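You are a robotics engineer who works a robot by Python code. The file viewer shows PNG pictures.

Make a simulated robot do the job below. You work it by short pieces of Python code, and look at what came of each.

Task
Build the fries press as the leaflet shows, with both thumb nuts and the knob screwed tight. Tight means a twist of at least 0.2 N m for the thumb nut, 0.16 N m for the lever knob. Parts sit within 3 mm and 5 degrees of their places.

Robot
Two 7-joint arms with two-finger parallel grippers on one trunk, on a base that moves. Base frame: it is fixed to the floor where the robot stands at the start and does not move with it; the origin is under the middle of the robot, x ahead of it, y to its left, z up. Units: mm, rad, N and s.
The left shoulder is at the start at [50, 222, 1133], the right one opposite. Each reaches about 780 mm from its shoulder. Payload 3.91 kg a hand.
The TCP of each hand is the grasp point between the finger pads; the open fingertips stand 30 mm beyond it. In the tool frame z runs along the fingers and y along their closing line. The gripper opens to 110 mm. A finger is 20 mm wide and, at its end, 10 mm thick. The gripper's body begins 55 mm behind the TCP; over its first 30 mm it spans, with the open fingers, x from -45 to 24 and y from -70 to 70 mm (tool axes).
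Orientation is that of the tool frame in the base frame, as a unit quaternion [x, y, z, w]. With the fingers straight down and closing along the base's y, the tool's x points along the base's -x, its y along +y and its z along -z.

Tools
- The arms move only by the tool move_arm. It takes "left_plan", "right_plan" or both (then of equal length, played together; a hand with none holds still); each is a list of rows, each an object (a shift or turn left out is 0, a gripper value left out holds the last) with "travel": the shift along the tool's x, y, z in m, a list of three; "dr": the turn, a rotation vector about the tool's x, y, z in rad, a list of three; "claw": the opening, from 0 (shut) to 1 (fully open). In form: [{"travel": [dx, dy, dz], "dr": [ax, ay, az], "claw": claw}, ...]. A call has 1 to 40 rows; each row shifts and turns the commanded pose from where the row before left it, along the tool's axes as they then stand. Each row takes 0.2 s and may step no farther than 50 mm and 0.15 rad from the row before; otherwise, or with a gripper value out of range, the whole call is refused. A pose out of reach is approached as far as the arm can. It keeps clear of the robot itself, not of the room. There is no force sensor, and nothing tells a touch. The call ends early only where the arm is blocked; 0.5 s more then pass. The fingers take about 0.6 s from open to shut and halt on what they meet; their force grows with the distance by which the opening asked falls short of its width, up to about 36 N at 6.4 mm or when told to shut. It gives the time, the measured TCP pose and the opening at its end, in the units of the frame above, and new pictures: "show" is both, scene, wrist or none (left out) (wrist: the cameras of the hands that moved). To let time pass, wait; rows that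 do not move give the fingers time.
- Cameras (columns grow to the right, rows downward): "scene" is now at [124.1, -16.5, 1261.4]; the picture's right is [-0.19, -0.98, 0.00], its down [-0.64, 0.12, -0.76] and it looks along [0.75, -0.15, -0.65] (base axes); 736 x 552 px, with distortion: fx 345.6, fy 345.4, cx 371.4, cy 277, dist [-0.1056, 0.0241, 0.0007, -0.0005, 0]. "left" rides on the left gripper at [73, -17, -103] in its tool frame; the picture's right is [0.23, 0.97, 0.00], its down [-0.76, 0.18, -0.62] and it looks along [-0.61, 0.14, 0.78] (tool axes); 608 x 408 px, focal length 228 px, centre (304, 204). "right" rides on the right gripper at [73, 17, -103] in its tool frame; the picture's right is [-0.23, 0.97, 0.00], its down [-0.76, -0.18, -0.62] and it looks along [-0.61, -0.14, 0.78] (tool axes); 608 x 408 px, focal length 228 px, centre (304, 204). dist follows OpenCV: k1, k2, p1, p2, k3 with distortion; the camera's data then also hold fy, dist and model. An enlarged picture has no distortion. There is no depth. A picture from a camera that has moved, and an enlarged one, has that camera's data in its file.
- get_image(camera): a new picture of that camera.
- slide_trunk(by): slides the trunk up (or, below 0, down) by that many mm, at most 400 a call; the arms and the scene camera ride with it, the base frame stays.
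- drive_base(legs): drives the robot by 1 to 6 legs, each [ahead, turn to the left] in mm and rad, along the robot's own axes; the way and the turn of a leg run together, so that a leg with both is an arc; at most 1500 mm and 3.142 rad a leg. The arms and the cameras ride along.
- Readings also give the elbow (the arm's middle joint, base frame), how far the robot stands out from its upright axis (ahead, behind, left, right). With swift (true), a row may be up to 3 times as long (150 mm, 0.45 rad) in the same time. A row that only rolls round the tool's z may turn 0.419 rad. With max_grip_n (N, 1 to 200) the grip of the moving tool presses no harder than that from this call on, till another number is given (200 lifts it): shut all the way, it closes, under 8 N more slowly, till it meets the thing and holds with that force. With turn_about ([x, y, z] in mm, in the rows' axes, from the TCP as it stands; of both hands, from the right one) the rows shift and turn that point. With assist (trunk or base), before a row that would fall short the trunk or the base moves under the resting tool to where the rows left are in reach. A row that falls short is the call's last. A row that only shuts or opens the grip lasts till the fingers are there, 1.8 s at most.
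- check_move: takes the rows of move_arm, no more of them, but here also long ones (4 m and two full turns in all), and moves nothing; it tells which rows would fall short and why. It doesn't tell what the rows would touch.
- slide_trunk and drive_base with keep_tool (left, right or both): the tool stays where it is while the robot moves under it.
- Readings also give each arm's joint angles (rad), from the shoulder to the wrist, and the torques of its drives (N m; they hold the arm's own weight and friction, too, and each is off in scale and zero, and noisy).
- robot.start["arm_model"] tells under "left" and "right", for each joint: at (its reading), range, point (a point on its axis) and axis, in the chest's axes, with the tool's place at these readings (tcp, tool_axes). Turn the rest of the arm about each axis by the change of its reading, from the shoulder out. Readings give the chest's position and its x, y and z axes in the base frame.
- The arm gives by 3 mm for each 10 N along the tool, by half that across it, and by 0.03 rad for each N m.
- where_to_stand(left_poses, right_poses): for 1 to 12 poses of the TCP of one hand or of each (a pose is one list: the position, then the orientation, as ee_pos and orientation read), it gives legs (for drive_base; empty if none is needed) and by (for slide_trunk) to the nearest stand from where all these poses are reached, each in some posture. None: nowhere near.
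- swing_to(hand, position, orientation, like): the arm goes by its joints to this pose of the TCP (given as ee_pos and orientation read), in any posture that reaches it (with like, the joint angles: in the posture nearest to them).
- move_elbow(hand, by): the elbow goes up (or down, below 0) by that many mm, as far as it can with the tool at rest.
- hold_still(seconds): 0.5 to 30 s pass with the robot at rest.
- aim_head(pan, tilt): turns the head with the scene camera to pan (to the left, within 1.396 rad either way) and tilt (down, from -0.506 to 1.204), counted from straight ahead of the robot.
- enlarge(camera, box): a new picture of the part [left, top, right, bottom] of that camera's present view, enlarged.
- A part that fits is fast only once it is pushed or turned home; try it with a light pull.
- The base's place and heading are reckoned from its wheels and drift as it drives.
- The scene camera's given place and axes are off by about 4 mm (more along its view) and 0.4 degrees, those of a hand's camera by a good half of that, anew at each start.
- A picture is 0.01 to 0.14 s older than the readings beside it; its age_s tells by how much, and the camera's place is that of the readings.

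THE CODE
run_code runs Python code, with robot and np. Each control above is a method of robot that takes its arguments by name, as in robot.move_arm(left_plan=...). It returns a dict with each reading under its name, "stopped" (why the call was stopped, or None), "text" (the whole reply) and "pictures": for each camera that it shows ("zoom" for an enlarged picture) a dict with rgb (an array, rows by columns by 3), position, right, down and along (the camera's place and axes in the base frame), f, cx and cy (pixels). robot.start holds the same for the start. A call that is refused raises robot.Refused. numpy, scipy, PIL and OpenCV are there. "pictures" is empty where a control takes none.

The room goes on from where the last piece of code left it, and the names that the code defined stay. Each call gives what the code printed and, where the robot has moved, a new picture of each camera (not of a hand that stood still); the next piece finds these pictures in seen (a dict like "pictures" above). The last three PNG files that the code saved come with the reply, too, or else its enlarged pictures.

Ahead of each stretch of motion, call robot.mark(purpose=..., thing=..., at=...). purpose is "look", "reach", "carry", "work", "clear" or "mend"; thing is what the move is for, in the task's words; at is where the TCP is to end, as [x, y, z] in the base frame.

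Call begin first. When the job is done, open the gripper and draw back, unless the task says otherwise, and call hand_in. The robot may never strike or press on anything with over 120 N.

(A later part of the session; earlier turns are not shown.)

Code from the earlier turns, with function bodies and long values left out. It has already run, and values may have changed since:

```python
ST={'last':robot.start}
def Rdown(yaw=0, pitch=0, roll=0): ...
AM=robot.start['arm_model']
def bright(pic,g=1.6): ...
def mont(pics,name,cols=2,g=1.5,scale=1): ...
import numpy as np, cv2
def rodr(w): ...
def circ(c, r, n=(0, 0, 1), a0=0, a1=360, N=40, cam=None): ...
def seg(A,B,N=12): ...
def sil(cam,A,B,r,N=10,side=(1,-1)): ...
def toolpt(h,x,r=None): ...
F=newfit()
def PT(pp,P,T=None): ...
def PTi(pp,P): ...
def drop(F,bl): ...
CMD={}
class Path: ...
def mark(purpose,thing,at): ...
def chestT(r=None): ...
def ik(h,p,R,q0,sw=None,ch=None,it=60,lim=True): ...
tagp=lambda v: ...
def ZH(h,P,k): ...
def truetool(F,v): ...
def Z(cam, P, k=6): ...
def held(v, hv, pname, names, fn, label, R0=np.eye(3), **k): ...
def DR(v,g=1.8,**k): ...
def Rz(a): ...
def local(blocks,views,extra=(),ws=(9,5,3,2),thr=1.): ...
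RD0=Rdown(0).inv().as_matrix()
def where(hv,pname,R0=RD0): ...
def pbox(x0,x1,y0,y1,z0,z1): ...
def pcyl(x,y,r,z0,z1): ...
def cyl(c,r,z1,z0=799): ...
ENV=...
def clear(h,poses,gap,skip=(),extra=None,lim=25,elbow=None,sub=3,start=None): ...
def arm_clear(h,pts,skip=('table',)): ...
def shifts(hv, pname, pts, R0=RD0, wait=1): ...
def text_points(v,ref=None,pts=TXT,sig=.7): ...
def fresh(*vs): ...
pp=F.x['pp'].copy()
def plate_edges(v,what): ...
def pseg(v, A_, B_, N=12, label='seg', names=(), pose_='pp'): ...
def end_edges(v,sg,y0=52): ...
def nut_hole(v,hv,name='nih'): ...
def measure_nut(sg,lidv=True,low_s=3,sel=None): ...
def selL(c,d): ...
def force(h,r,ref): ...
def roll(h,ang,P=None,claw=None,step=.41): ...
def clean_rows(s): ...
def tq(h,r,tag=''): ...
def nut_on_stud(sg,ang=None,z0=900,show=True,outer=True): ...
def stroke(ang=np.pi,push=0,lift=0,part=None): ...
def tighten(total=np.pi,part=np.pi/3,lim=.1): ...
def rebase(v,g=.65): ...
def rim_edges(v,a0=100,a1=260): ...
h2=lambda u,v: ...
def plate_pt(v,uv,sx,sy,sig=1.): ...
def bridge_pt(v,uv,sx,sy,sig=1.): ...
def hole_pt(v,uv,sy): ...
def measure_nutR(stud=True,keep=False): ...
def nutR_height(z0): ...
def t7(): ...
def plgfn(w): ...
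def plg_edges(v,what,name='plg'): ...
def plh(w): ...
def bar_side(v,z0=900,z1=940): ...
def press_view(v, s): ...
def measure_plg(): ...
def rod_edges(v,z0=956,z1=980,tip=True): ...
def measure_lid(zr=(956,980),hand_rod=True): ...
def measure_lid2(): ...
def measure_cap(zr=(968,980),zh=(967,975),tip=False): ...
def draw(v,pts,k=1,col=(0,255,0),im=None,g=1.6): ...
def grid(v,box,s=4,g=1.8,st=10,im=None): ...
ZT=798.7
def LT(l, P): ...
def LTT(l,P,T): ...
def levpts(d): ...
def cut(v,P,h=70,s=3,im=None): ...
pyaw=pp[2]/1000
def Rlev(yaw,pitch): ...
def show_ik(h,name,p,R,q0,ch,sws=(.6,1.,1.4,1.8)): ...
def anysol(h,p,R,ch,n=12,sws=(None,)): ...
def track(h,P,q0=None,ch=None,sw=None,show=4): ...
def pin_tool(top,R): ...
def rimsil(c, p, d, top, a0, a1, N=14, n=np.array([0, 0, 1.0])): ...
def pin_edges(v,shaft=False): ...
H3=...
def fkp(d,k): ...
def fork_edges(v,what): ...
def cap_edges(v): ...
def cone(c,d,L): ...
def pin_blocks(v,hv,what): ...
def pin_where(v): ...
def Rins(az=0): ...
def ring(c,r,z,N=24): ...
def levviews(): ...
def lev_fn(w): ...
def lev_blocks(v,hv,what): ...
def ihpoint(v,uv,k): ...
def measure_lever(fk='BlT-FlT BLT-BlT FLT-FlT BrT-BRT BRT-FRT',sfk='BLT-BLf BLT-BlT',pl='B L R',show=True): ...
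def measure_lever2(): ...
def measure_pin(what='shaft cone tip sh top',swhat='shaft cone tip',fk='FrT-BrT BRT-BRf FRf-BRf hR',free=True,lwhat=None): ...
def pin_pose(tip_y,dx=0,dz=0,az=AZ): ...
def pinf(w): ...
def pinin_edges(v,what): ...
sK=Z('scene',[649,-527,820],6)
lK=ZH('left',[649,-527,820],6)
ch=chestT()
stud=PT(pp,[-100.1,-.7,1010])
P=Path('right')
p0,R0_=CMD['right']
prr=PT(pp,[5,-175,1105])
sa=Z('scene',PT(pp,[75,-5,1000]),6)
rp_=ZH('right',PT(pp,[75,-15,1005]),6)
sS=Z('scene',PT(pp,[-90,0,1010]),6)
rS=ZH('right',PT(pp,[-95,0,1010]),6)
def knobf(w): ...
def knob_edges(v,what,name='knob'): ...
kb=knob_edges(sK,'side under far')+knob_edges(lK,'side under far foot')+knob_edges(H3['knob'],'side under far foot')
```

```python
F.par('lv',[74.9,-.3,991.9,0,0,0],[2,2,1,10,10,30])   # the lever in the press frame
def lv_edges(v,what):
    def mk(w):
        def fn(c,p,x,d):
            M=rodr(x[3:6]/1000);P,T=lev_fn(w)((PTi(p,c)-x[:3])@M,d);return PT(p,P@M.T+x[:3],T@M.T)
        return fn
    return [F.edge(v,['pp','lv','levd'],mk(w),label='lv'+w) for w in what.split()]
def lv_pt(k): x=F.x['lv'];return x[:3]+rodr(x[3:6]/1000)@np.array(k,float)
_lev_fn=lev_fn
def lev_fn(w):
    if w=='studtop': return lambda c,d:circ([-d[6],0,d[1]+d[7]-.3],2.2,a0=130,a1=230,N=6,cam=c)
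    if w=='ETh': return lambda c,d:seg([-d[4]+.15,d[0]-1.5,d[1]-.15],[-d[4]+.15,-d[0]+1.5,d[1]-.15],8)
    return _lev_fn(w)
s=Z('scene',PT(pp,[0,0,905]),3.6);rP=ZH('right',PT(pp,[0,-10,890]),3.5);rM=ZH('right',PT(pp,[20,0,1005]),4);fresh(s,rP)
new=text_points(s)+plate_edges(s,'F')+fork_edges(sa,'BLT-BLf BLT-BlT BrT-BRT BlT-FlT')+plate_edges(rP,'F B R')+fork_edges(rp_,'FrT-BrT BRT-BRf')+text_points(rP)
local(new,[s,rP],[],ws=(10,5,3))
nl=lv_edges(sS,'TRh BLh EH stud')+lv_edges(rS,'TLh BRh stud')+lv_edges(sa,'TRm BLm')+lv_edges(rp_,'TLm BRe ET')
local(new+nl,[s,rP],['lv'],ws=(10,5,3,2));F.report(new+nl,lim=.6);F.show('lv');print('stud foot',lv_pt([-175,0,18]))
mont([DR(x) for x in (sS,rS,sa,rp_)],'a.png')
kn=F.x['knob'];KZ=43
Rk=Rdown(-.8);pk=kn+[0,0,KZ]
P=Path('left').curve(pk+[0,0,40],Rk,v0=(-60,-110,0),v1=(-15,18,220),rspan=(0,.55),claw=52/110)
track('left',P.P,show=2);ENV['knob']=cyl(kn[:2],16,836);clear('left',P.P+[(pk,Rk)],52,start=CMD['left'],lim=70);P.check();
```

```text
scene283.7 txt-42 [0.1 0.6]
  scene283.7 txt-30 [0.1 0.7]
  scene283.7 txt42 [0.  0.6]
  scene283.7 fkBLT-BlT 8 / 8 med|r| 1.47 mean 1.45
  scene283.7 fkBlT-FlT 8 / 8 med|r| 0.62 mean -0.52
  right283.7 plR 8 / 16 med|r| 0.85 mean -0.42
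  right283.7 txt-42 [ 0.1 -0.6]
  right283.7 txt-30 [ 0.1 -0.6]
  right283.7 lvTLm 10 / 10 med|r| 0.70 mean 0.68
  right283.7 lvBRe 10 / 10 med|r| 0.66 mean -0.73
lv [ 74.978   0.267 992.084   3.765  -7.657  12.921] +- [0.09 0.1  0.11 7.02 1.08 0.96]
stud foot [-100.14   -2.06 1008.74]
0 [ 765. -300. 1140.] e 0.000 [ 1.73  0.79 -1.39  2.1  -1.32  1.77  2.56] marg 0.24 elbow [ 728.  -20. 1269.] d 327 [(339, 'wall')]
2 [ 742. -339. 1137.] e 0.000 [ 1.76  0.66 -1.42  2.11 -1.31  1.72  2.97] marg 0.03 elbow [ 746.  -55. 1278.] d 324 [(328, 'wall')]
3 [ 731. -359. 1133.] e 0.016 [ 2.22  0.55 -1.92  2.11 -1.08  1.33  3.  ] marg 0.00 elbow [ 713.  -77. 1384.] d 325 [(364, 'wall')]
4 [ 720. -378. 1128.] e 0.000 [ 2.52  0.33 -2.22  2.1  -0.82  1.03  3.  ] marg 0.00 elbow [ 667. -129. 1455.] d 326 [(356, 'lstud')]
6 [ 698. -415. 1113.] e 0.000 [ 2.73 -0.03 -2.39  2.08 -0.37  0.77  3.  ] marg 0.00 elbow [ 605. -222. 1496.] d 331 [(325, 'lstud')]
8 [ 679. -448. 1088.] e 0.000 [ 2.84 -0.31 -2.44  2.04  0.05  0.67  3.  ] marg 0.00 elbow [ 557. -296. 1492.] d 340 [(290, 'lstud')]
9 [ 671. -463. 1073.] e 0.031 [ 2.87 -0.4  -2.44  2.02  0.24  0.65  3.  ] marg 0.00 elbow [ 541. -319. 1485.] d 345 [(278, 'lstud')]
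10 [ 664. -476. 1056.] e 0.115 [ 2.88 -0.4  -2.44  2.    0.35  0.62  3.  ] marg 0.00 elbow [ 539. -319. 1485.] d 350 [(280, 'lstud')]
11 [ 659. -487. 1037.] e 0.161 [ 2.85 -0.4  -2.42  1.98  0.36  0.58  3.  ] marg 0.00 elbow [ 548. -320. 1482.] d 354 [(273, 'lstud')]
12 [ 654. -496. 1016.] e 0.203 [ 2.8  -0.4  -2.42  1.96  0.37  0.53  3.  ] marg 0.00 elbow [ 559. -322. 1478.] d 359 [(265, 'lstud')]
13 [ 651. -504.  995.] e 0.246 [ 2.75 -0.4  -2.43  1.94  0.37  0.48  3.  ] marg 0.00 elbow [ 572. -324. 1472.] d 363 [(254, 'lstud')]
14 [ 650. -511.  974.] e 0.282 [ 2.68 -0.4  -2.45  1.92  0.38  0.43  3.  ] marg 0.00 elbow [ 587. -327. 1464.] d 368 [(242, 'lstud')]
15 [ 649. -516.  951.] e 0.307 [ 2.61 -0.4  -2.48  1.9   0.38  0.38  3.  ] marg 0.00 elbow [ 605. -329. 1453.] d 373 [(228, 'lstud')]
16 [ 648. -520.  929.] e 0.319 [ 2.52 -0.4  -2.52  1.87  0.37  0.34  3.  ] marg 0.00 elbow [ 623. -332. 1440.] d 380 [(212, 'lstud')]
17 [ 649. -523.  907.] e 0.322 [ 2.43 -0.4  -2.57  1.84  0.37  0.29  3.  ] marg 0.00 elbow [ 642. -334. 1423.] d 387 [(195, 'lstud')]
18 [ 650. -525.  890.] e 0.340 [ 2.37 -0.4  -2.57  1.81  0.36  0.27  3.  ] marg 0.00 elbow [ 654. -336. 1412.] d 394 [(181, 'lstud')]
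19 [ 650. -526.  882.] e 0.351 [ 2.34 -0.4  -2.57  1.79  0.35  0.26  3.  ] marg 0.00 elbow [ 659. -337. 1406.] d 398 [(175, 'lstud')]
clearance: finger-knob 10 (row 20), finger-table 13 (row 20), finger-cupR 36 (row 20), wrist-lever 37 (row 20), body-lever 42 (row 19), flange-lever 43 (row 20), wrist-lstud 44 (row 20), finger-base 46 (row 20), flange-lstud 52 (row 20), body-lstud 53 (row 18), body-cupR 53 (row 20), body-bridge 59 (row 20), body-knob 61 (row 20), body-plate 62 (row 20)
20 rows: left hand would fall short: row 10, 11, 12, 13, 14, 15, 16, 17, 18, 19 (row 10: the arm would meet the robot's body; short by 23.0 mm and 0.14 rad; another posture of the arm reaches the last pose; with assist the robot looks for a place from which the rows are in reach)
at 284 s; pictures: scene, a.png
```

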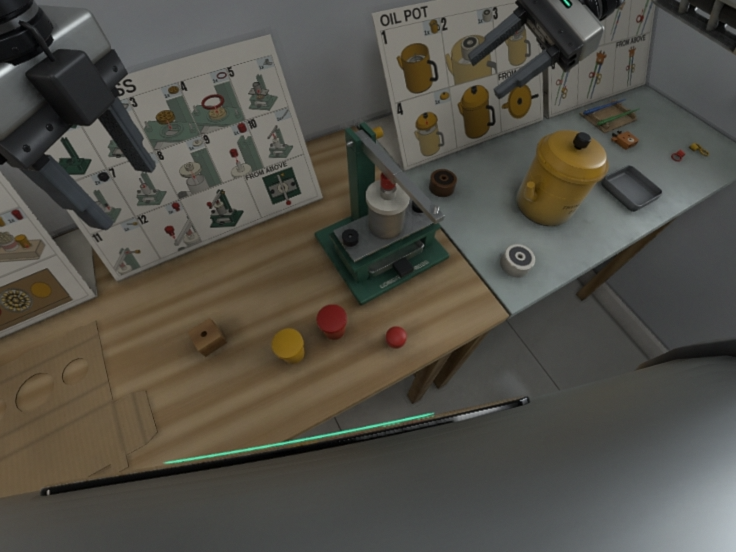

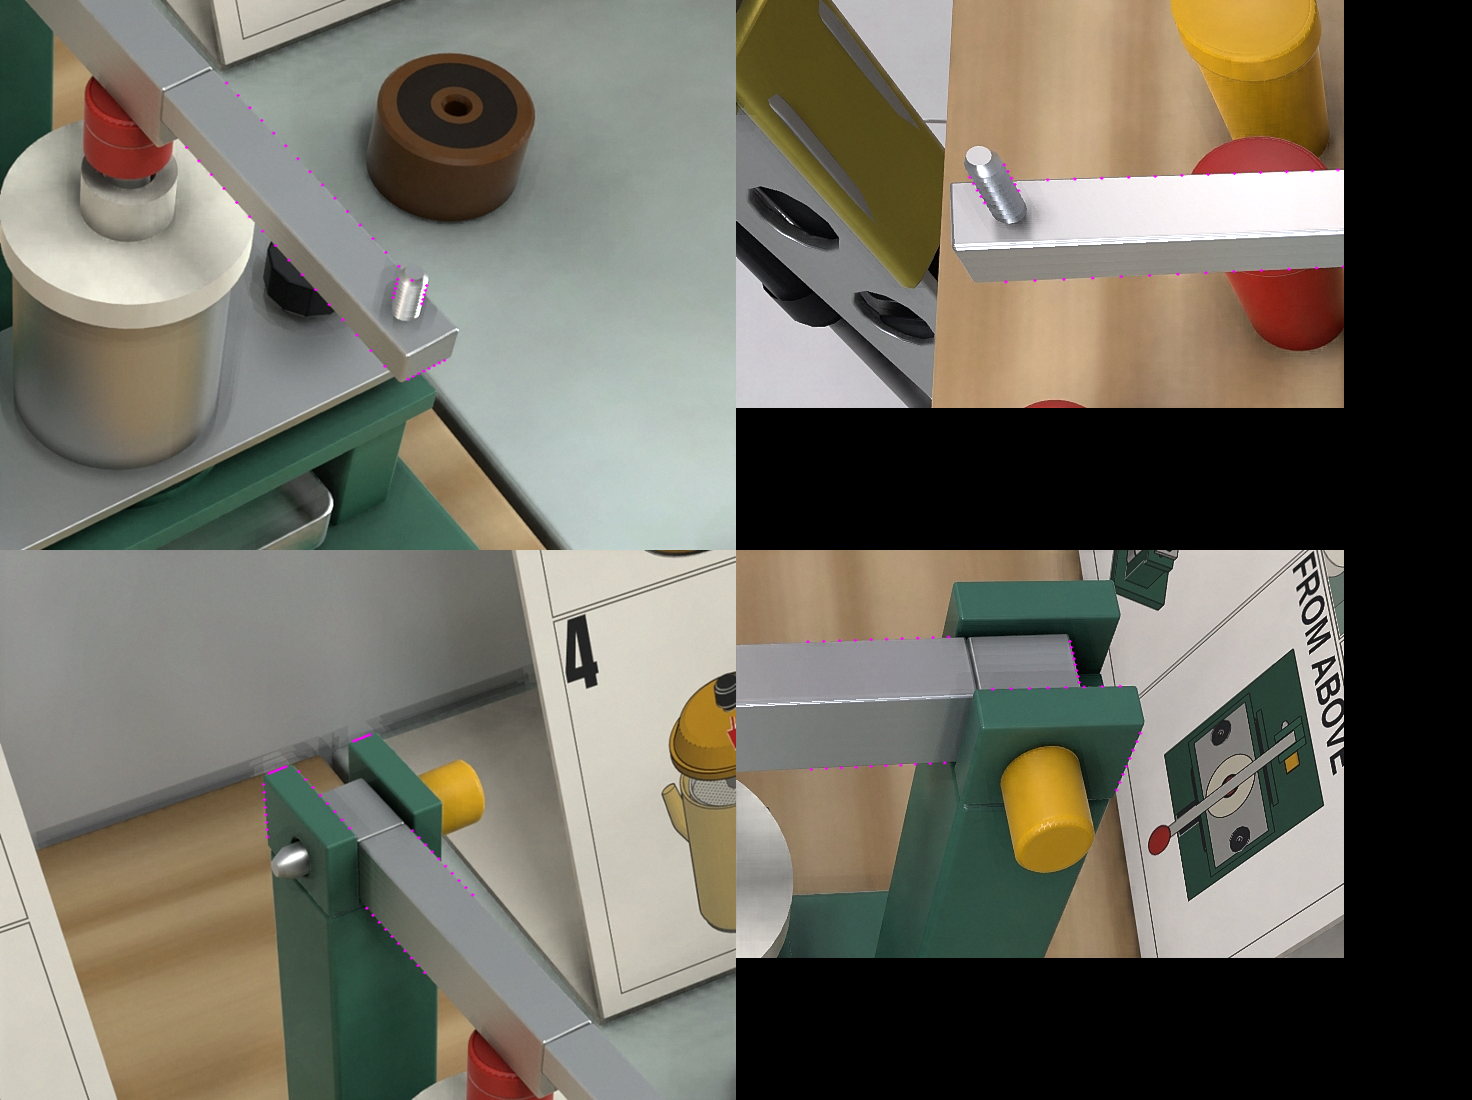

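```python
ENV['lever']=pbox(-20,84,-8.5,7.5,991,1010);ENV['handle']=pbox(-110.5,-20,-9.5,6.5,1000,1010);ENV['lstud']=pcyl(-100.1,-2,3,1009,1021)
for yw in (-2.4,-2.8,-3.2,-3.6,-4.3,-4.6,-4.9,-5.2,-5.6,-6.2,-6.6,-7.1):
    print(yw,end=' ');clear('left',[(pk+[0,0,z],Rdown(yw)) for z in (220,150,80,0)],48,skip=('knob','table','lstud'),lim=42,sub=6)
```

```text
-2.4 clearance: body-handle 25 (row 2), wrist-handle 37 (row 3)
-2.8 clearance: body-handle 21 (row 2), wrist-handle 37 (row 3)
-3.2 clearance: wrist-handle 37 (row 3), body-handle 39 (row 2), finger-cupR 40 (row 3)
-3.6 clearance: camera-handle 12 (row 3), bracket-handle 30 (row 3), camera-lidOn 33 (row 3), camera-barrel 36 (row 3), wrist-handle 37 (row 3), finger-cupR 39 (row 3)
-4.3 clearance: camera-handle -17 (row 3), bracket-handle 6 (row 3), wrist-handle 37 (row 3), finger-cupR 41 (row 3)
-4.6 clearance: camera-handle 7 (row 3), bracket-handle 21 (row 3), wrist-handle 37 (row 3)
-4.9 clearance: body-handle 28 (row 2), camera-handle 32 (row 3), wrist-handle 37 (row 3), bracket-handle 41 (row 3)
-5.2 clearance: body-handle 21 (row 2), wrist-handle 37 (row 3)
-5.6 clearance: body-handle 25 (row 2), wrist-handle 37 (row 3)
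-6.2 clearance: body-handle 30 (row 2), wrist-handle 37 (row 3)
-6.6 clearance: body-handle 34 (row 2), wrist-handle 37 (row 3), finger-cupR 38 (row 3)
-7.1 clearance: wrist-handle 37 (row 3), finger-cupR 38 (row 3), body-handle 41 (row 2)
at 284 s; pictures: none, as the robot has not moved
```

```python
Rk=Rdown(-3.15)
P=Path('left').curve(pk+[0,0,42],Rk,v0=(-70,-130,-10),v1=(-12,25,230),rspan=(0,.5),claw=52/110)
track('left',P.P+[(pk,Rk)],show=2);clear('left',P.P+[(pk,Rk)],52,start=CMD['left'],lim=50);P.check();
```

```text
0 [ 763. -303. 1139.] e 0.000 [ 1.72  0.78 -1.38  2.1  -1.32  1.77  2.44] marg 0.24 elbow [ 730.  -23. 1267.] d 326 [(340, 'wall')]
2 [ 735. -353. 1133.] e 0.000 [ 1.71  0.6  -1.38  2.11 -1.33  1.74  2.35] marg 0.27 elbow [ 753.  -70. 1269.] d 324 [(322, 'wall')]
4 [ 706. -402. 1121.] e 0.000 [ 1.69  0.42 -1.39  2.09 -1.36  1.71  2.24] marg 0.30 elbow [ 769. -124. 1267.] d 330 [(313, 'wall')]
6 [ 680. -447. 1095.] e 0.000 [ 1.65  0.24 -1.44  2.04 -1.44  1.67  2.08] marg 0.34 elbow [ 776. -176. 1254.] d 340 [(272, 'lstud')]
8 [ 661. -481. 1053.] e 0.000 [ 1.58  0.11 -1.53  1.98 -1.55  1.61  2.03] marg 0.40 elbow [ 774. -216. 1232.] d 354 [(222, 'lstud')]
10 [ 652. -504. 1000.] e 0.000 [ 1.49  0.03 -1.64  1.91 -1.67  1.53  2.05] marg 0.43 elbow [ 769. -240. 1205.] d 371 [(172, 'lstud')]
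12 [ 649. -517.  944.] e 0.000 [ 1.4  -0.03 -1.75  1.82 -1.78  1.44  2.04] marg 0.38 elbow [ 761. -255. 1175.] d 392 [(126, 'lstud')]
14 [ 650. -525.  894.] e 0.000 [ 1.31 -0.06 -1.84  1.72 -1.87  1.36  2.  ] marg 0.34 elbow [ 752. -263. 1149.] d 413 [(92, 'handle')]
16 [ 650. -526.  842.] e 0.000 [ 1.22 -0.08 -1.93  1.61 -1.95  1.28  1.97] marg 0.32 elbow [ 742. -267. 1122.] d 436 [(69, 'handle')]
clearance: finger-knob 10 (row 16), finger-table 13 (row 16), body-handle 37 (row 14), wrist-handle 37 (row 16), finger-cupR 39 (row 16), flange-handle 43 (row 16), wrist-lstud 45 (row 16), body-lstud 47 (row 14), camera-handle 49 (row 15)
16 rows: every row is in reach
at 284 s; pictures: scene
```

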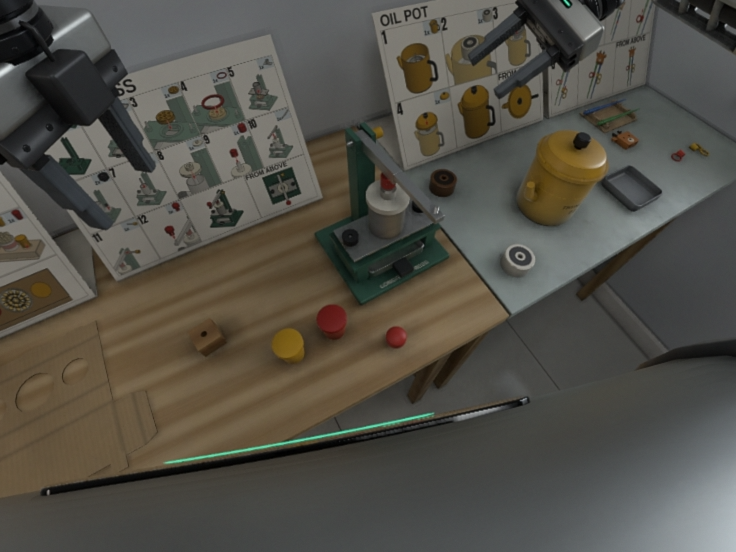

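```python
mark('reach','lever knob',pk)
r=P.go()
```

```text
t 287.3 left [ 650.445 -525.215  883.   ] err [ 0.2  0.7 -0.7] [-2. -2.  1.] gap 52.4 
  q [1.281, -0.054, -1.848, 1.696, -1.895, 1.356, 1.988] tq [15.35, -1.36, 7.53, 1.3, 0.0, -0.05, -0.02] elbow [747.6, -261.3, 1139.0] chest z 1229.5 stopped: None
at 287 s; pictures: scene, left
```

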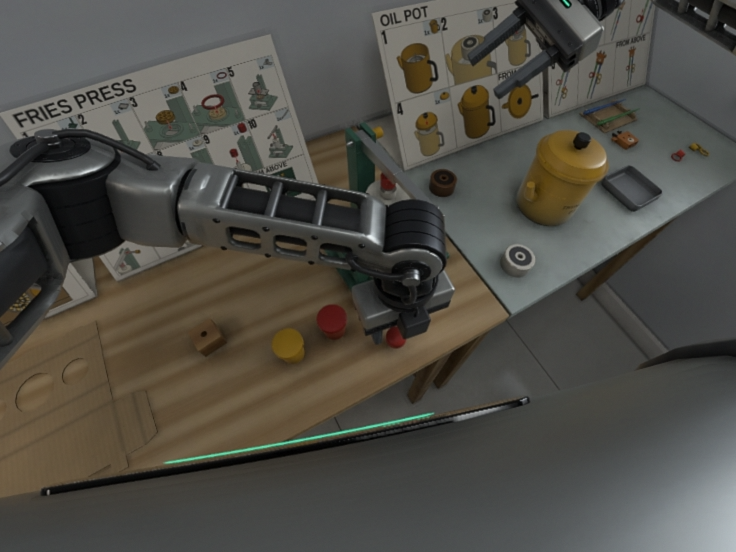

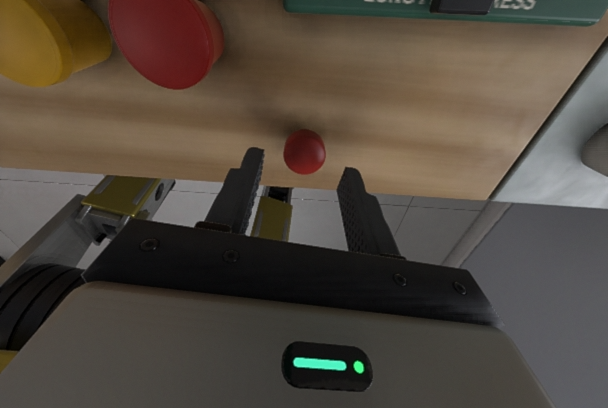

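```python
def knob_in_tool(what='side under far foot'):
    v=ZH('left',F.x['knob']+[0,0,18],3.2);fresh(v);nk=knob_edges(v,what)
    local(nk,[v],['knob','knobd'],ws=(14,8,4,2));F.report(nk,lim=.4);F.show('knob','knobd',tagp(v))
    p,R=truetool(F,v);print('foot in tool',R.inv().apply(F.x['knob']-p),'tilt',R.inv().apply([0,0,-1]),'err',p-CMD['left'][0]);return v
v=knob_in_tool();rW=ZH('right',PT(pp,[-130,40,1010]),2)
mont([DR(v,2.2),bright(rW,2)],'a.png')
```

```text
left287.3 knunder 16 / 16 med|r| 0.57 mean 0.18
  left287.3 knfoot 8 / 12 med|r| 0.42 mean -0.27
knob [ 650.282 -525.957  798.709] +- [0.06 0.05 0.24]
knobd [15.761 19.506 32.481 36.     8.989] +- [0.05 0.29 0.27 5.   0.16]
t_left287.3 [ 0.145  0.824 -0.343 -0.223 -0.659  0.915] +- [0.2  0.21 0.33 1.   1.02 1.09]
foot in tool [-0.041  1.197 83.936] tilt [ 0.003 -0.002  1.   ] err [ 0.277  1.38  -1.08 ]
at 287 s; pictures: a.png
```

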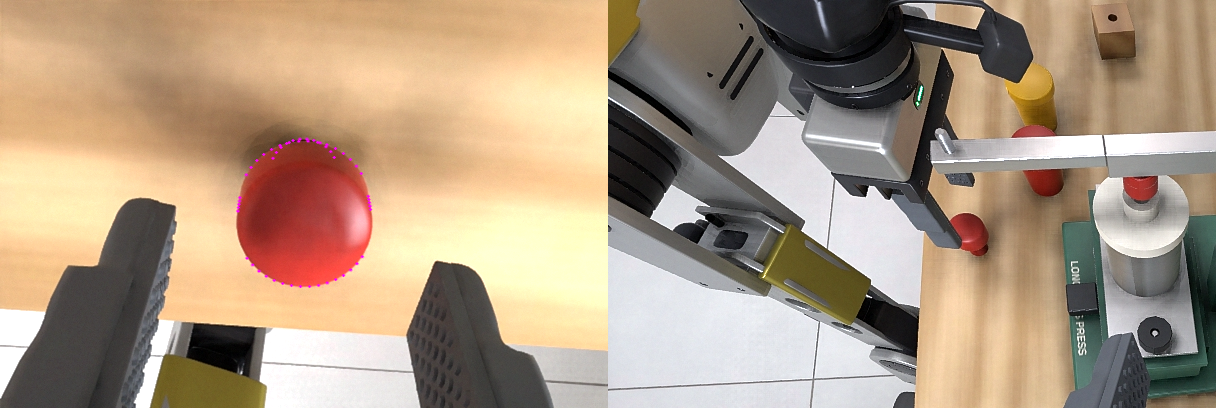

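```python
pt,Rt=truetool(F,v);off=(CMD['left'][0]-pt)*.7;pk=F.x['knob']+[0,0,KZ]
P=Path('left')
for dz in (25,10,2.5,0): P.line(pk+off+[0,0,dz],n=1,claw=44/110)
r=P.wait().go()
```

```text
t 288.4 left [ 650.348 -528.216  842.1  ] err [ 0.3 -1.3 -0.4] [-2. -2.  1.] gap 44.2 
  q [1.208, -0.073, -1.909, 1.602, -1.957, 1.29, 1.957] tq [14.26, -1.96, 7.13, 1.18, -0.04, -0.06, -0.11] elbow [742.9, -264.3, 1117.4] chest z 1229.5 stopped: None
at 288 s; pictures: scene, left
```

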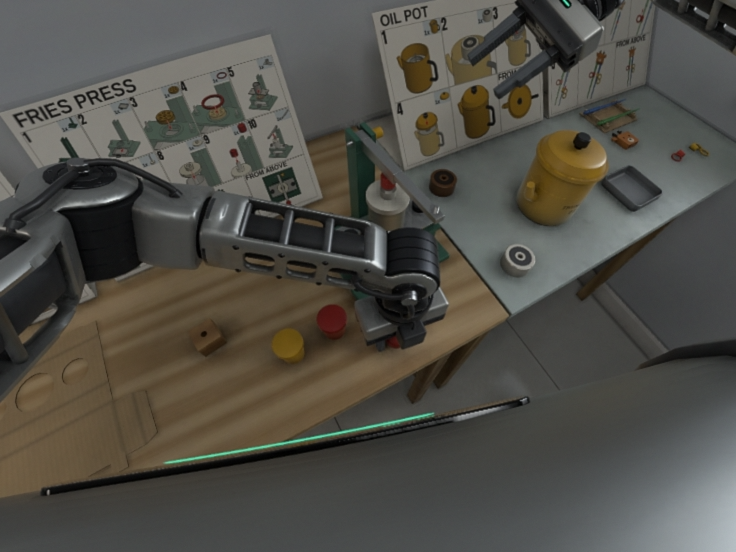

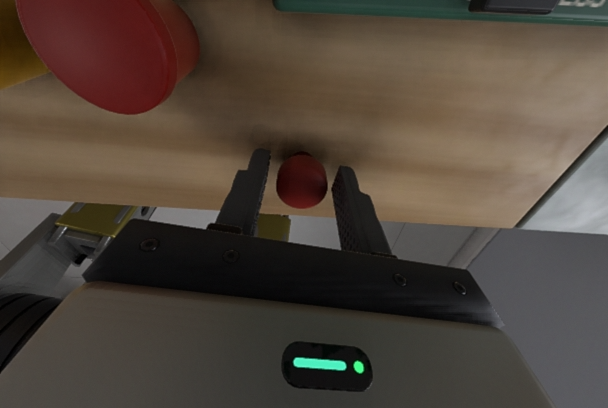

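```python
v=knob_in_tool('side under far');sK2=Z('scene',F.x['knob']+[0,0,20],6);rK=ZH('right',F.x['knob']+[0,0,20],6)
mont([DR(v,2.2),draw(rK,F.x['knob']+[0,0,0]),],'a.png')
```

```text
left288.4 knfar 16 / 16 med|r| 0.42 mean -0.13
knob [ 650.29  -525.962  798.712] +- [0.05 0.04 0.24]
knobd [15.787 19.538 32.48  36.     8.984] +- [0.04 0.27 0.26 5.   0.15]
t_left288.4 [-0.374  0.348  0.654  1.091 -1.203  0.174] +- [0.16 0.17 0.31 1.07 1.04 1.08]
foot in tool [-1.144 -0.395 42.931] tilt [ 0.004 -0.003  1.   ] err [ 1.494  0.677 -0.825]
at 288 s; pictures: a.png
```

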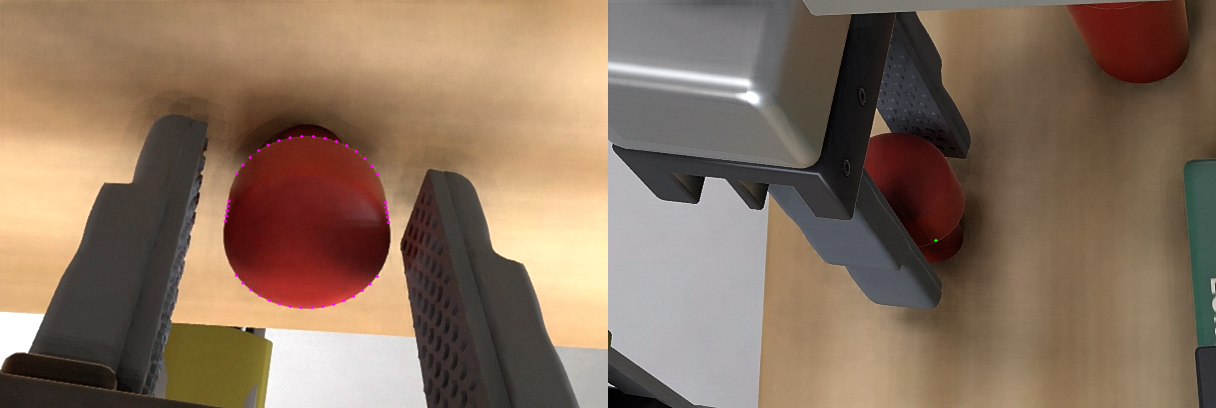

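```python
pt,Rt=truetool(F,v)
P=Path('left');P.P.append((P.p0+Rt.apply([-.9,-.2,0]),P.R0,38/110));P.grip(0)
r=P.go(max_grip_n=200);refL=r
```

```text
t 289.4 left [ 650.647 -526.815  841.6  ] err [ 1.5 -0.1 -0.9] [-4. -2.  1.] gap 30.4 
  q [1.206, -0.073, -1.909, 1.606, -1.958, 1.29, 1.96] tq [14.51, -1.27, 7.22, 1.36, 0.0, 0.02, -0.08] elbow [742.9, -264.3, 1117.4] chest z 1229.5 stopped: None
at 289 s; pictures: scene, left
```

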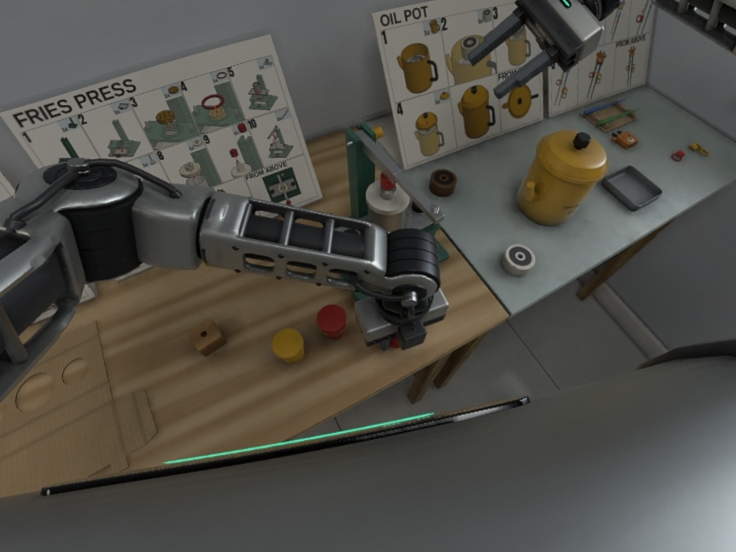

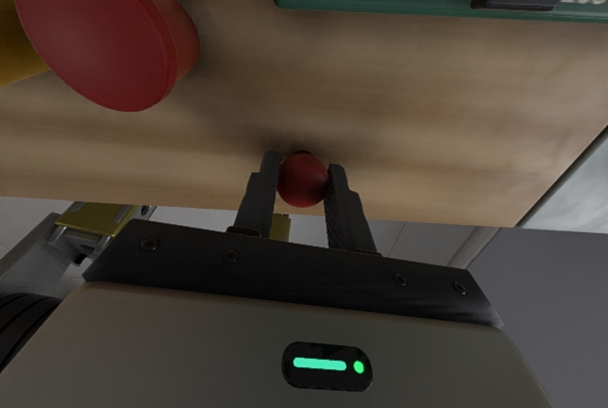

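```python
def knob_blocks(v,hv,what): return [held(v,hv,'kih',['knobd'],knobf(w),'kn'+w,RD0) for w in what.split()]
v=ZH('left',toolpt('left',[0,0,25]),4);fresh(v)
F.par('kih',[-.5,0,42.9,0,0,0],[2,.5,.5,5,8,1e-6]);F.par('knobd',F.x['knobd'],[.05,.15,.15,1,.1])
_knobf=knobf
def knobf(w):
    if w=='under2': return lambda c,d:circ([0,0,d[1]],d[0],a0=-50,a1=50,N=16,cam=c)
    if w=='far2': return lambda c,d:circ([0,0,d[2]],d[0],a0=135,a1=225,N=16,cam=c)
    if w=='foot2': return lambda c,d:circ([0,0,0],d[4],a0=-35,a1=35,N=8,cam=c)
    return _knobf(w)
nk=knob_blocks(v,v,'under2 far2 foot2')
for w in (8,4,2): F.snap(w,nk,1.);F.solve(['kih'],nk)
F.show('kih');F.report(nk);print(RD0);mont([DR(v,2.4)],'a.png',cols=1)
STUD=lv_pt([-175,0,18]);Rs=Rdown(-2.25);ps=PT(pp,STUD+[0,0,12+14+KZ])
knpts=[('knob',np.array([[0,0,43-9.],[0,0,26]]),9),('knobH',np.array([[0,0,18.]]),17)]
pk=CMD['left'][0]
P=Path('left').by([0,0,10],n=1).curve(ps,Rs,v0=(-20,20,260),v1=(-45,50,95),rspan=(.55,.95))
track('left',P.P,show=2);clear('left',P.P,32,extra=knpts,start=CMD['left'],skip=('knob','table'),lim=50);P.check();
```

```text
kih [-0.214 -0.055 42.702  0.027 -2.884  0.   ] +- [0.14 0.13 0.23 4.45 3.94 0.  ]
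  zero knunder2 15 / 16 med|r| 0.39 mean 0.03
  zero knfar2 16 / 16 med|r| 0.24 mean -0.08
  zero knfoot2 8 / 8 med|r| 0.04 mean 0.00
[[-1.  0.  0.]
 [ 0.  1.  0.]
 [ 0.  0. -1.]]
0 [ 649. -527.  852.] e 0.000 [ 1.22 -0.08 -1.9   1.63 -1.95  1.31  1.97] marg 0.32 elbow [ 743. -266. 1123.] d 431 [(72, 'handle')]
2 [ 647. -524.  885.] e 0.000 [ 1.28 -0.06 -1.85  1.71 -1.9   1.37  2.  ] marg 0.34 elbow [ 750. -263. 1139.] d 415 [(88, 'handle')]
4 [ 645. -522.  928.] e 0.000 [ 1.35 -0.05 -1.77  1.79 -1.83  1.44  2.03] marg 0.36 elbow [ 757. -260. 1161.] d 398 [(114, 'lstud')]
6 [ 644. -521.  972.] e 0.000 [ 1.42 -0.04 -1.68  1.84 -1.74  1.51  2.05] marg 0.36 elbow [ 762. -258. 1183.] d 387 [(142, 'lstud')]
8 [ 646. -522. 1015.] e 0.000 [ 1.49 -0.04 -1.59  1.85 -1.65  1.57  2.05] marg 0.36 elbow [ 764. -259. 1205.] d 384 [(174, 'lstud')]
10 [ 650. -526. 1058.] e 0.000 [ 1.56 -0.05 -1.5   1.83 -1.56  1.64  2.09] marg 0.36 elbow [ 765. -261. 1228.] d 388 [(205, 'lstud')]
12 [ 661. -535. 1099.] e 0.000 [ 1.63 -0.07 -1.42  1.75 -1.49  1.7   2.31] marg 0.31 elbow [ 762. -267. 1250.] d 405 [(235, 'lstud')]
14 [ 686. -559. 1120.] e 0.000 [ 1.68 -0.12 -1.4   1.58 -1.46  1.72  2.47] marg 0.28 elbow [ 756. -282. 1264.] d 441 [(245, 'lstud')]
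16 [ 711. -584. 1096.] e 0.000 [ 1.65 -0.18 -1.46  1.41 -1.51  1.68  2.63] marg 0.22 elbow [ 749. -300. 1254.] d 472 [(217, 'lstud')]
18 [ 721. -595. 1078.] e 0.000 [ 1.62 -0.22 -1.49  1.34 -1.54  1.65  2.62] marg 0.19 elbow [ 746. -308. 1245.] d 484 [(199, 'lstud')]
clearance: knob-lstud 14 (row 18), knobH-lstud 22 (row 18), knob-handle 25 (row 18), finger-lstud 30 (row 18), knobH-handle 33 (row 18), finger-handle 38 (row 18), wrist-handle 38 (row 0), body-handle 40 (row 3), flange-handle 43 (row 0), wrist-lstud 46 (row 0), finger-cupR 48 (row 0)
19 rows: every row is in reach
at 289 s; pictures: scene, a.png
```

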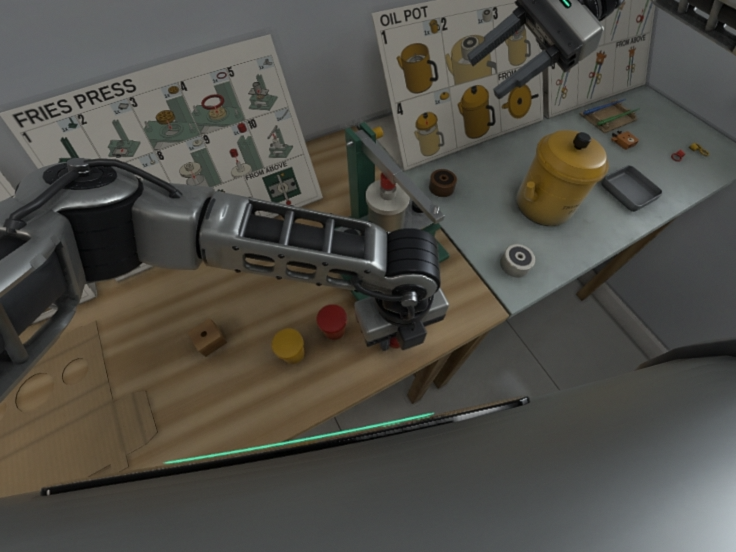

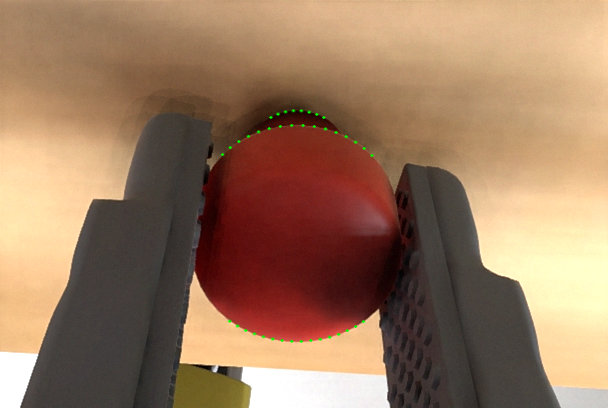

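```python
Rs=Rdown(-3.6)
P=Path('left').by([0,0,10],n=1).curve(ps,Rs,v0=(-20,20,260),v1=(-45,50,95),rspan=(.6,.95),step=48)
clear('left',P.P,32,extra=knpts,start=CMD['left'],skip=('knob','table'),lim=45);P.check()
mark('carry','lever knob',ps)
r=P.wait().go();refL=r
```

```text
clearance: knob-lstud 14 (row 11), knobH-lstud 22 (row 11), knob-handle 25 (row 11), finger-lstud 30 (row 11), knobH-handle 33 (row 11), finger-handle 38 (row 11), wrist-handle 38 (row 0), body-handle 40 (row 2), flange-handle 43 (row 0)
12 rows: every row is in reach
t 292.3 left [ 721.212 -595.449 1077.1  ] err [ 0.  -0.2 -0.6] [-0. -2. -3.] gap 30.4 
  q [1.607, -0.211, -1.489, 1.339, -1.55, 1.651, 1.265] tq [17.52, 1.16, 7.65, -0.63, -0.12, -0.06, -0.03] elbow [743.8, -308.5, 1241.3] chest z 1230.3 stopped: None
at 292 s; pictures: scene, left
```

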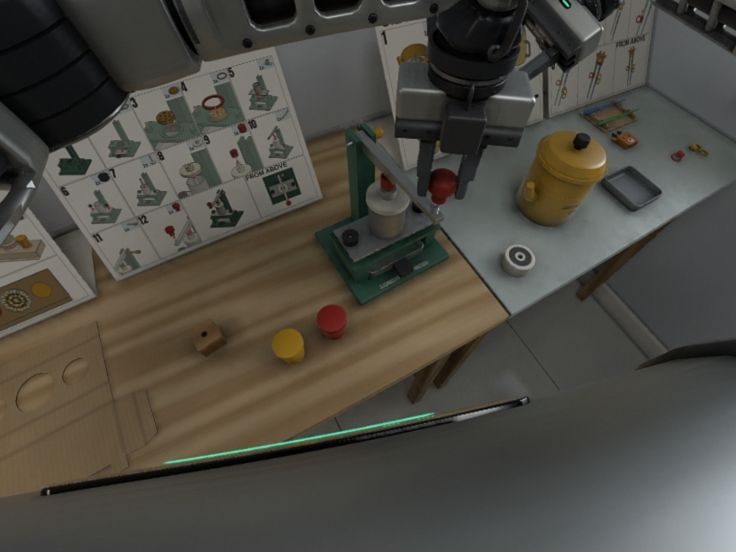

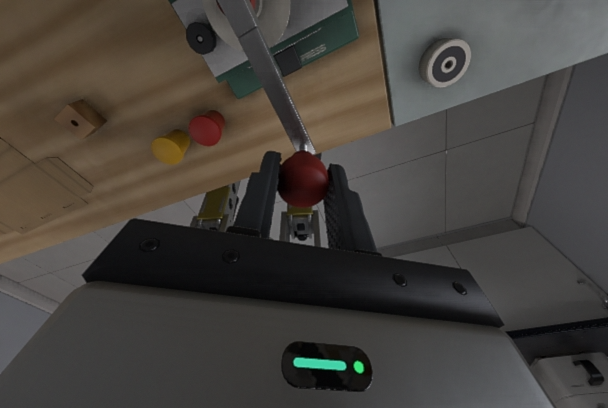

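```python
def views_knob():
    c=PT(pp,lv_pt([-175,0,30]))
    return dict(v=ZH('left',toolpt('left',[0,0,40]),3.5),lp=ZH('left',PT(pp,[-20,0,880]),1.8),sS=Z('scene',c,6),s=Z('scene',PT(pp,[0,0,905]),3.6),rS=ZH('right',c,6),rP=ZH('right',PT(pp,[0,-10,890]),3.5))
K=views_knob()
mont([K['v'],K['lp'],K['sS'],K['rS']],'a.png',g=2.)
```

```text
at 292 s; pictures: a.png
```

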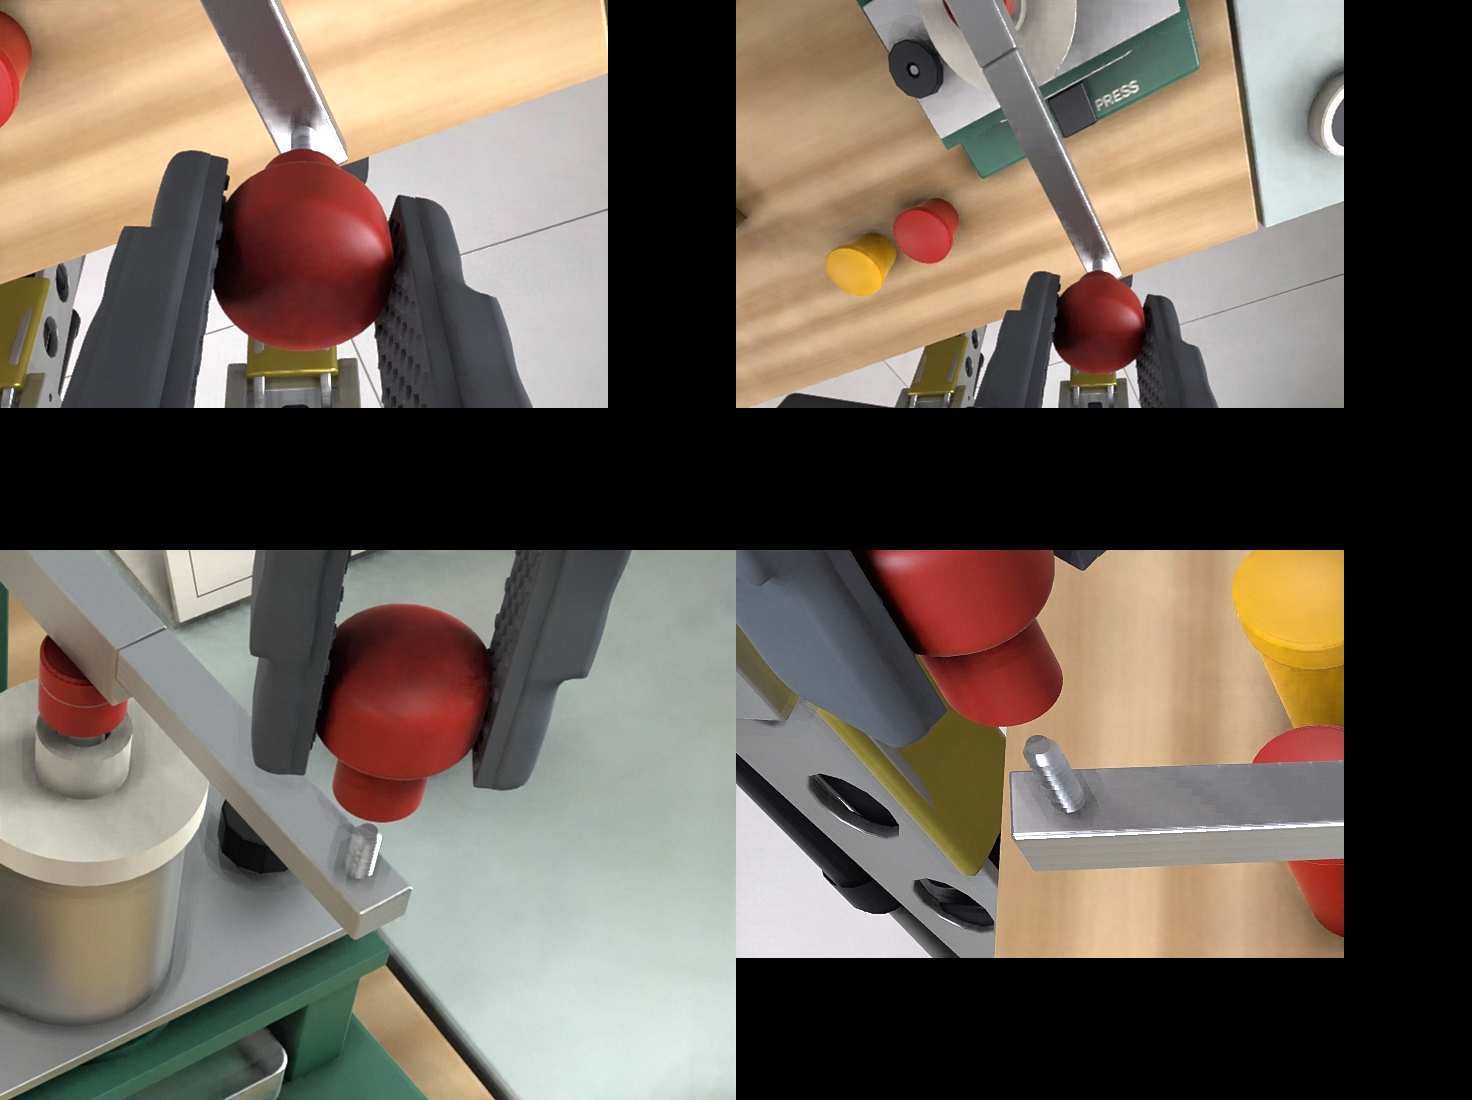

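```python
def measure_knob(stud=True,rel=True):
    K=views_knob();v=K['v'];fresh(v,K['s'],K['rS'])
    drop(F,[b for b in F.blocks if 'kih' in b['names']]);F.par('kih',F.x['kih'],[.5,.3,.8,5,8,1e-6])
    if rel: drop(F,[b for b in F.blocks if 'lv' in b['names']]);F.par('lv',F.x['lv'],[.5,.7,.3,4,5,15])
    sa=Z('scene',PT(pp,[75,-5,1000]),6);rp_=ZH('right',PT(pp,[75,-15,1005]),6)
    new=text_points(K['s'])+plate_edges(K['s'],'F')+fork_edges(sa,'BLT-BLf BrT-BRT')+plate_edges(K['rP'],'F B')+fork_edges(rp_,'FrT-BrT BRT-BRf')+text_points(K['rP'])+text_points(K['lp'])+plate_edges(K['lp'],'F')
    vs=[v,K['s'],K['rS']];local(new,vs,[],ws=(10,5,3))
    nl=lv_edges(K['sS'],'BLh EH'+' stud'*stud)+lv_edges(K['rS'],'BRh TLh'+' stud'*stud)+lv_edges(sa,'TRm BLm')+lv_edges(rp_,'TLm BRe ET')+lv_edges(K['lp'],'TLh TRh')
    nk=knob_blocks(v,v,'under2 far2 foot2')+knob_blocks(K['sS'],v,'foot stem far2')+knob_blocks(K['rS'],v,'foot stem')
    local(new+nl+nk,vs,['lv','kih'],ws=(10,5,3,2));F.report(new+nl+nk,lim=.7);F.show('kih','lv');p,R=where(v,'kih');print('stud foot',lv_pt([-175,0,18]),'top',lv_pt([-175,0,30]))
    mont([DR(x,2.) for x in (v,K['lp'],K['sS'],K['rS'])],'a.png');return v
v=measure_knob()
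```

```text
right292.3 lvTLm 10 / 10 med|r| 0.81 mean 0.76
  right292.3 lvBRe 10 / 10 med|r| 0.90 mean -0.92
kih [-0.355 -0.004 42.858  0.666 -4.482  0.   ] +- [0.13 0.1  0.23 4.15 4.44 0.  ]
lv [ 74.974   0.257 992.083   4.698  -7.471  12.386] +- [0.08 0.1  0.11 3.7  1.07 0.9 ]
kih in press frame [-100.262   -1.812 1033.516] tilt [ 0.011 -0.001  2.501]
stud foot [-100.141   -1.993 1008.77 ] top [-100.231   -2.05  1020.77 ]
at 292 s; pictures: a.png
```

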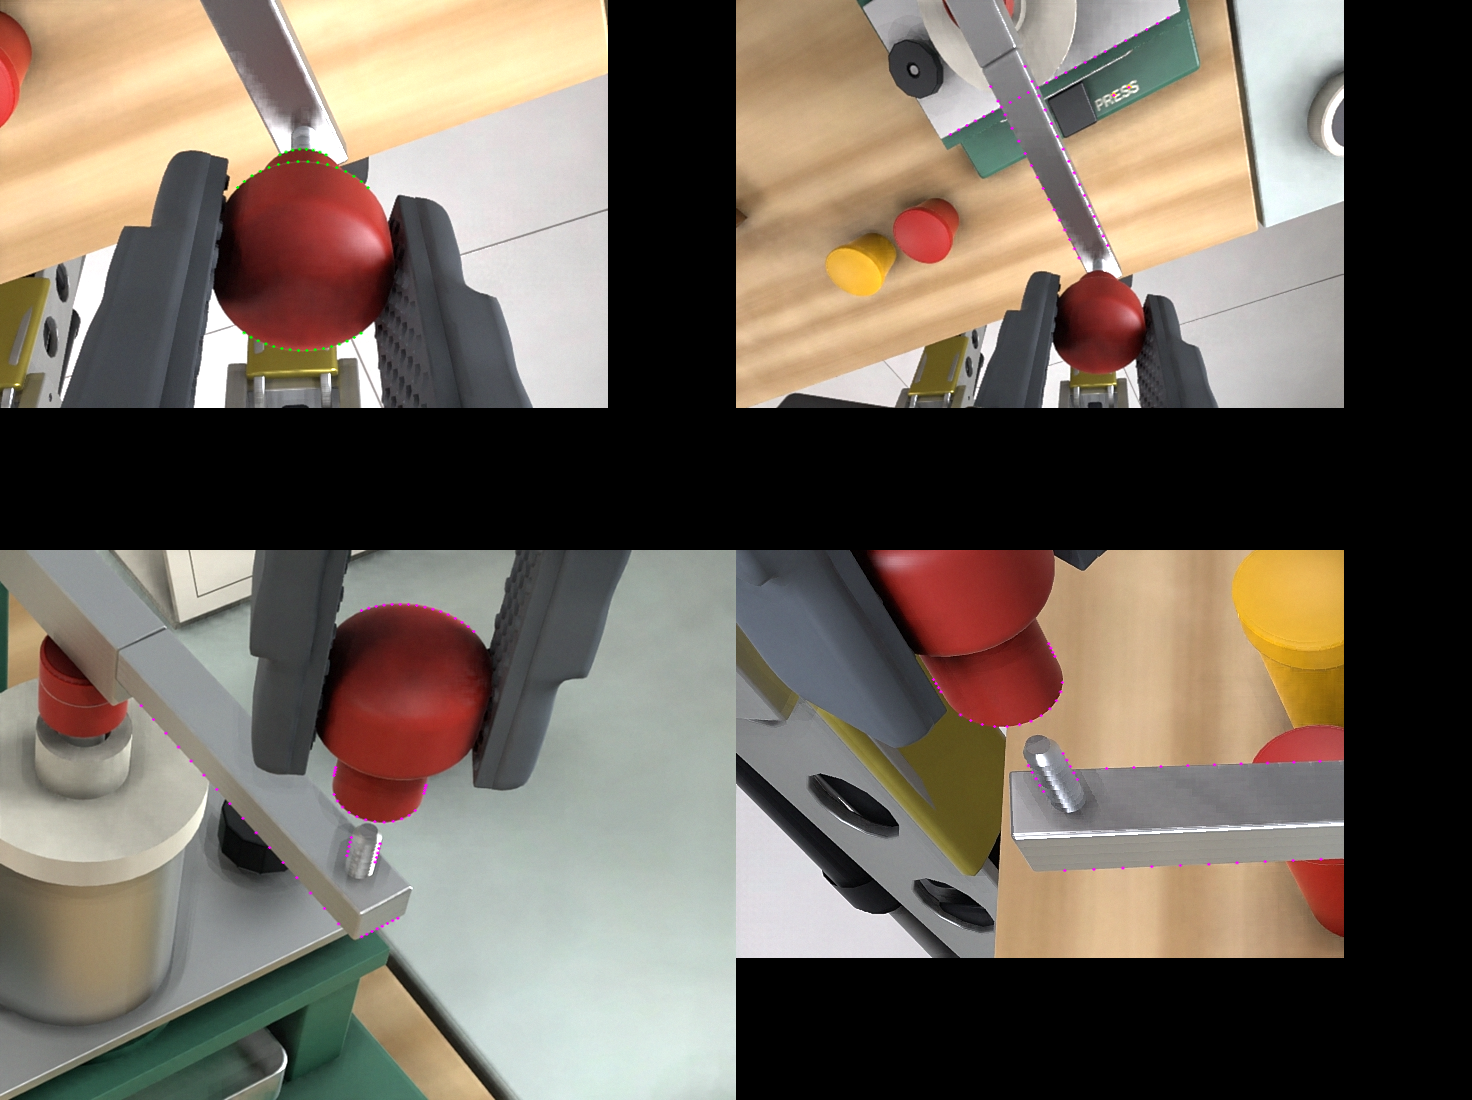

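```python
r=shifts(v,'kih',[[-100.25,-1.95,z] for z in (1027,1023.5,1022.5)]).go();refL=r
```

```text
t 293.3 left [ 721.112 -595.449 1065.5  ] err [-0.1 -0.1 -1.2] [-2. -1. -3.] gap 30.4 
  q [1.59, -0.211, -1.504, 1.339, -1.564, 1.634, 1.265] tq [17.58, -0.01, 7.7, -0.75, -0.04, -0.05, -0.08] elbow [745.9, -307.8, 1235.6] chest z 1230.3 stopped: None
at 293 s; pictures: scene, left
```

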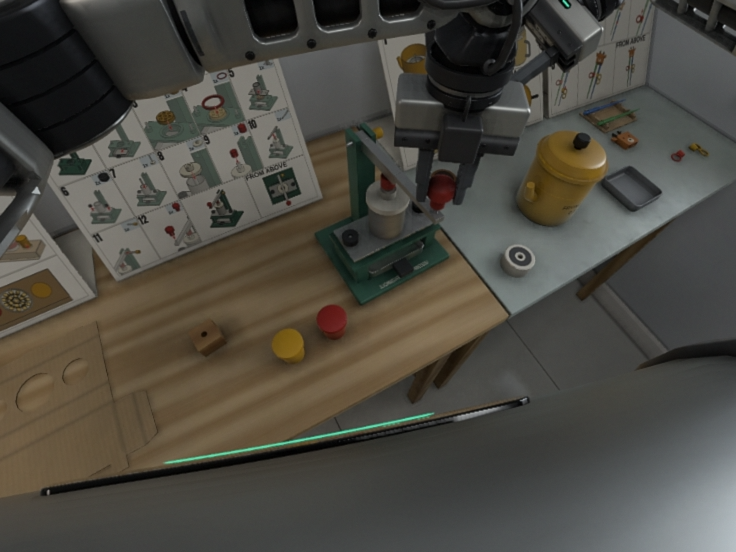

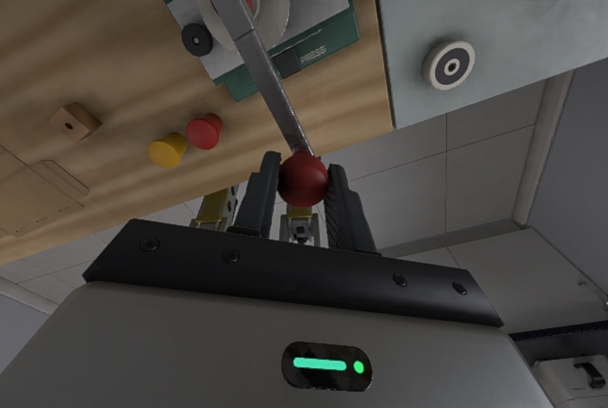

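```python
v=measure_knob(stud=False)
```

```text
right293.3 lvTLm 10 / 10 med|r| 0.72 mean 0.70
  right293.3 lvBRe 10 / 10 med|r| 1.00 mean -0.99
  zero knfar2 15 / 16 med|r| 0.70 mean 0.17
kih [-0.081 -0.001 42.427  0.625 -4.364  0.   ] +- [0.13 0.1  0.22 4.18 4.44 0.  ]
lv [ 75.004   0.26  992.081   4.754  -7.68   11.748] +- [0.09 0.1  0.11 3.78 1.08 0.93]
kih in press frame [ -99.411   -2.413 1023.105] tilt [0.01  0.001 2.501]
stud foot [-100.116   -1.879 1008.732] top [-100.208   -1.937 1020.731]
at 293 s; pictures: a.png
```

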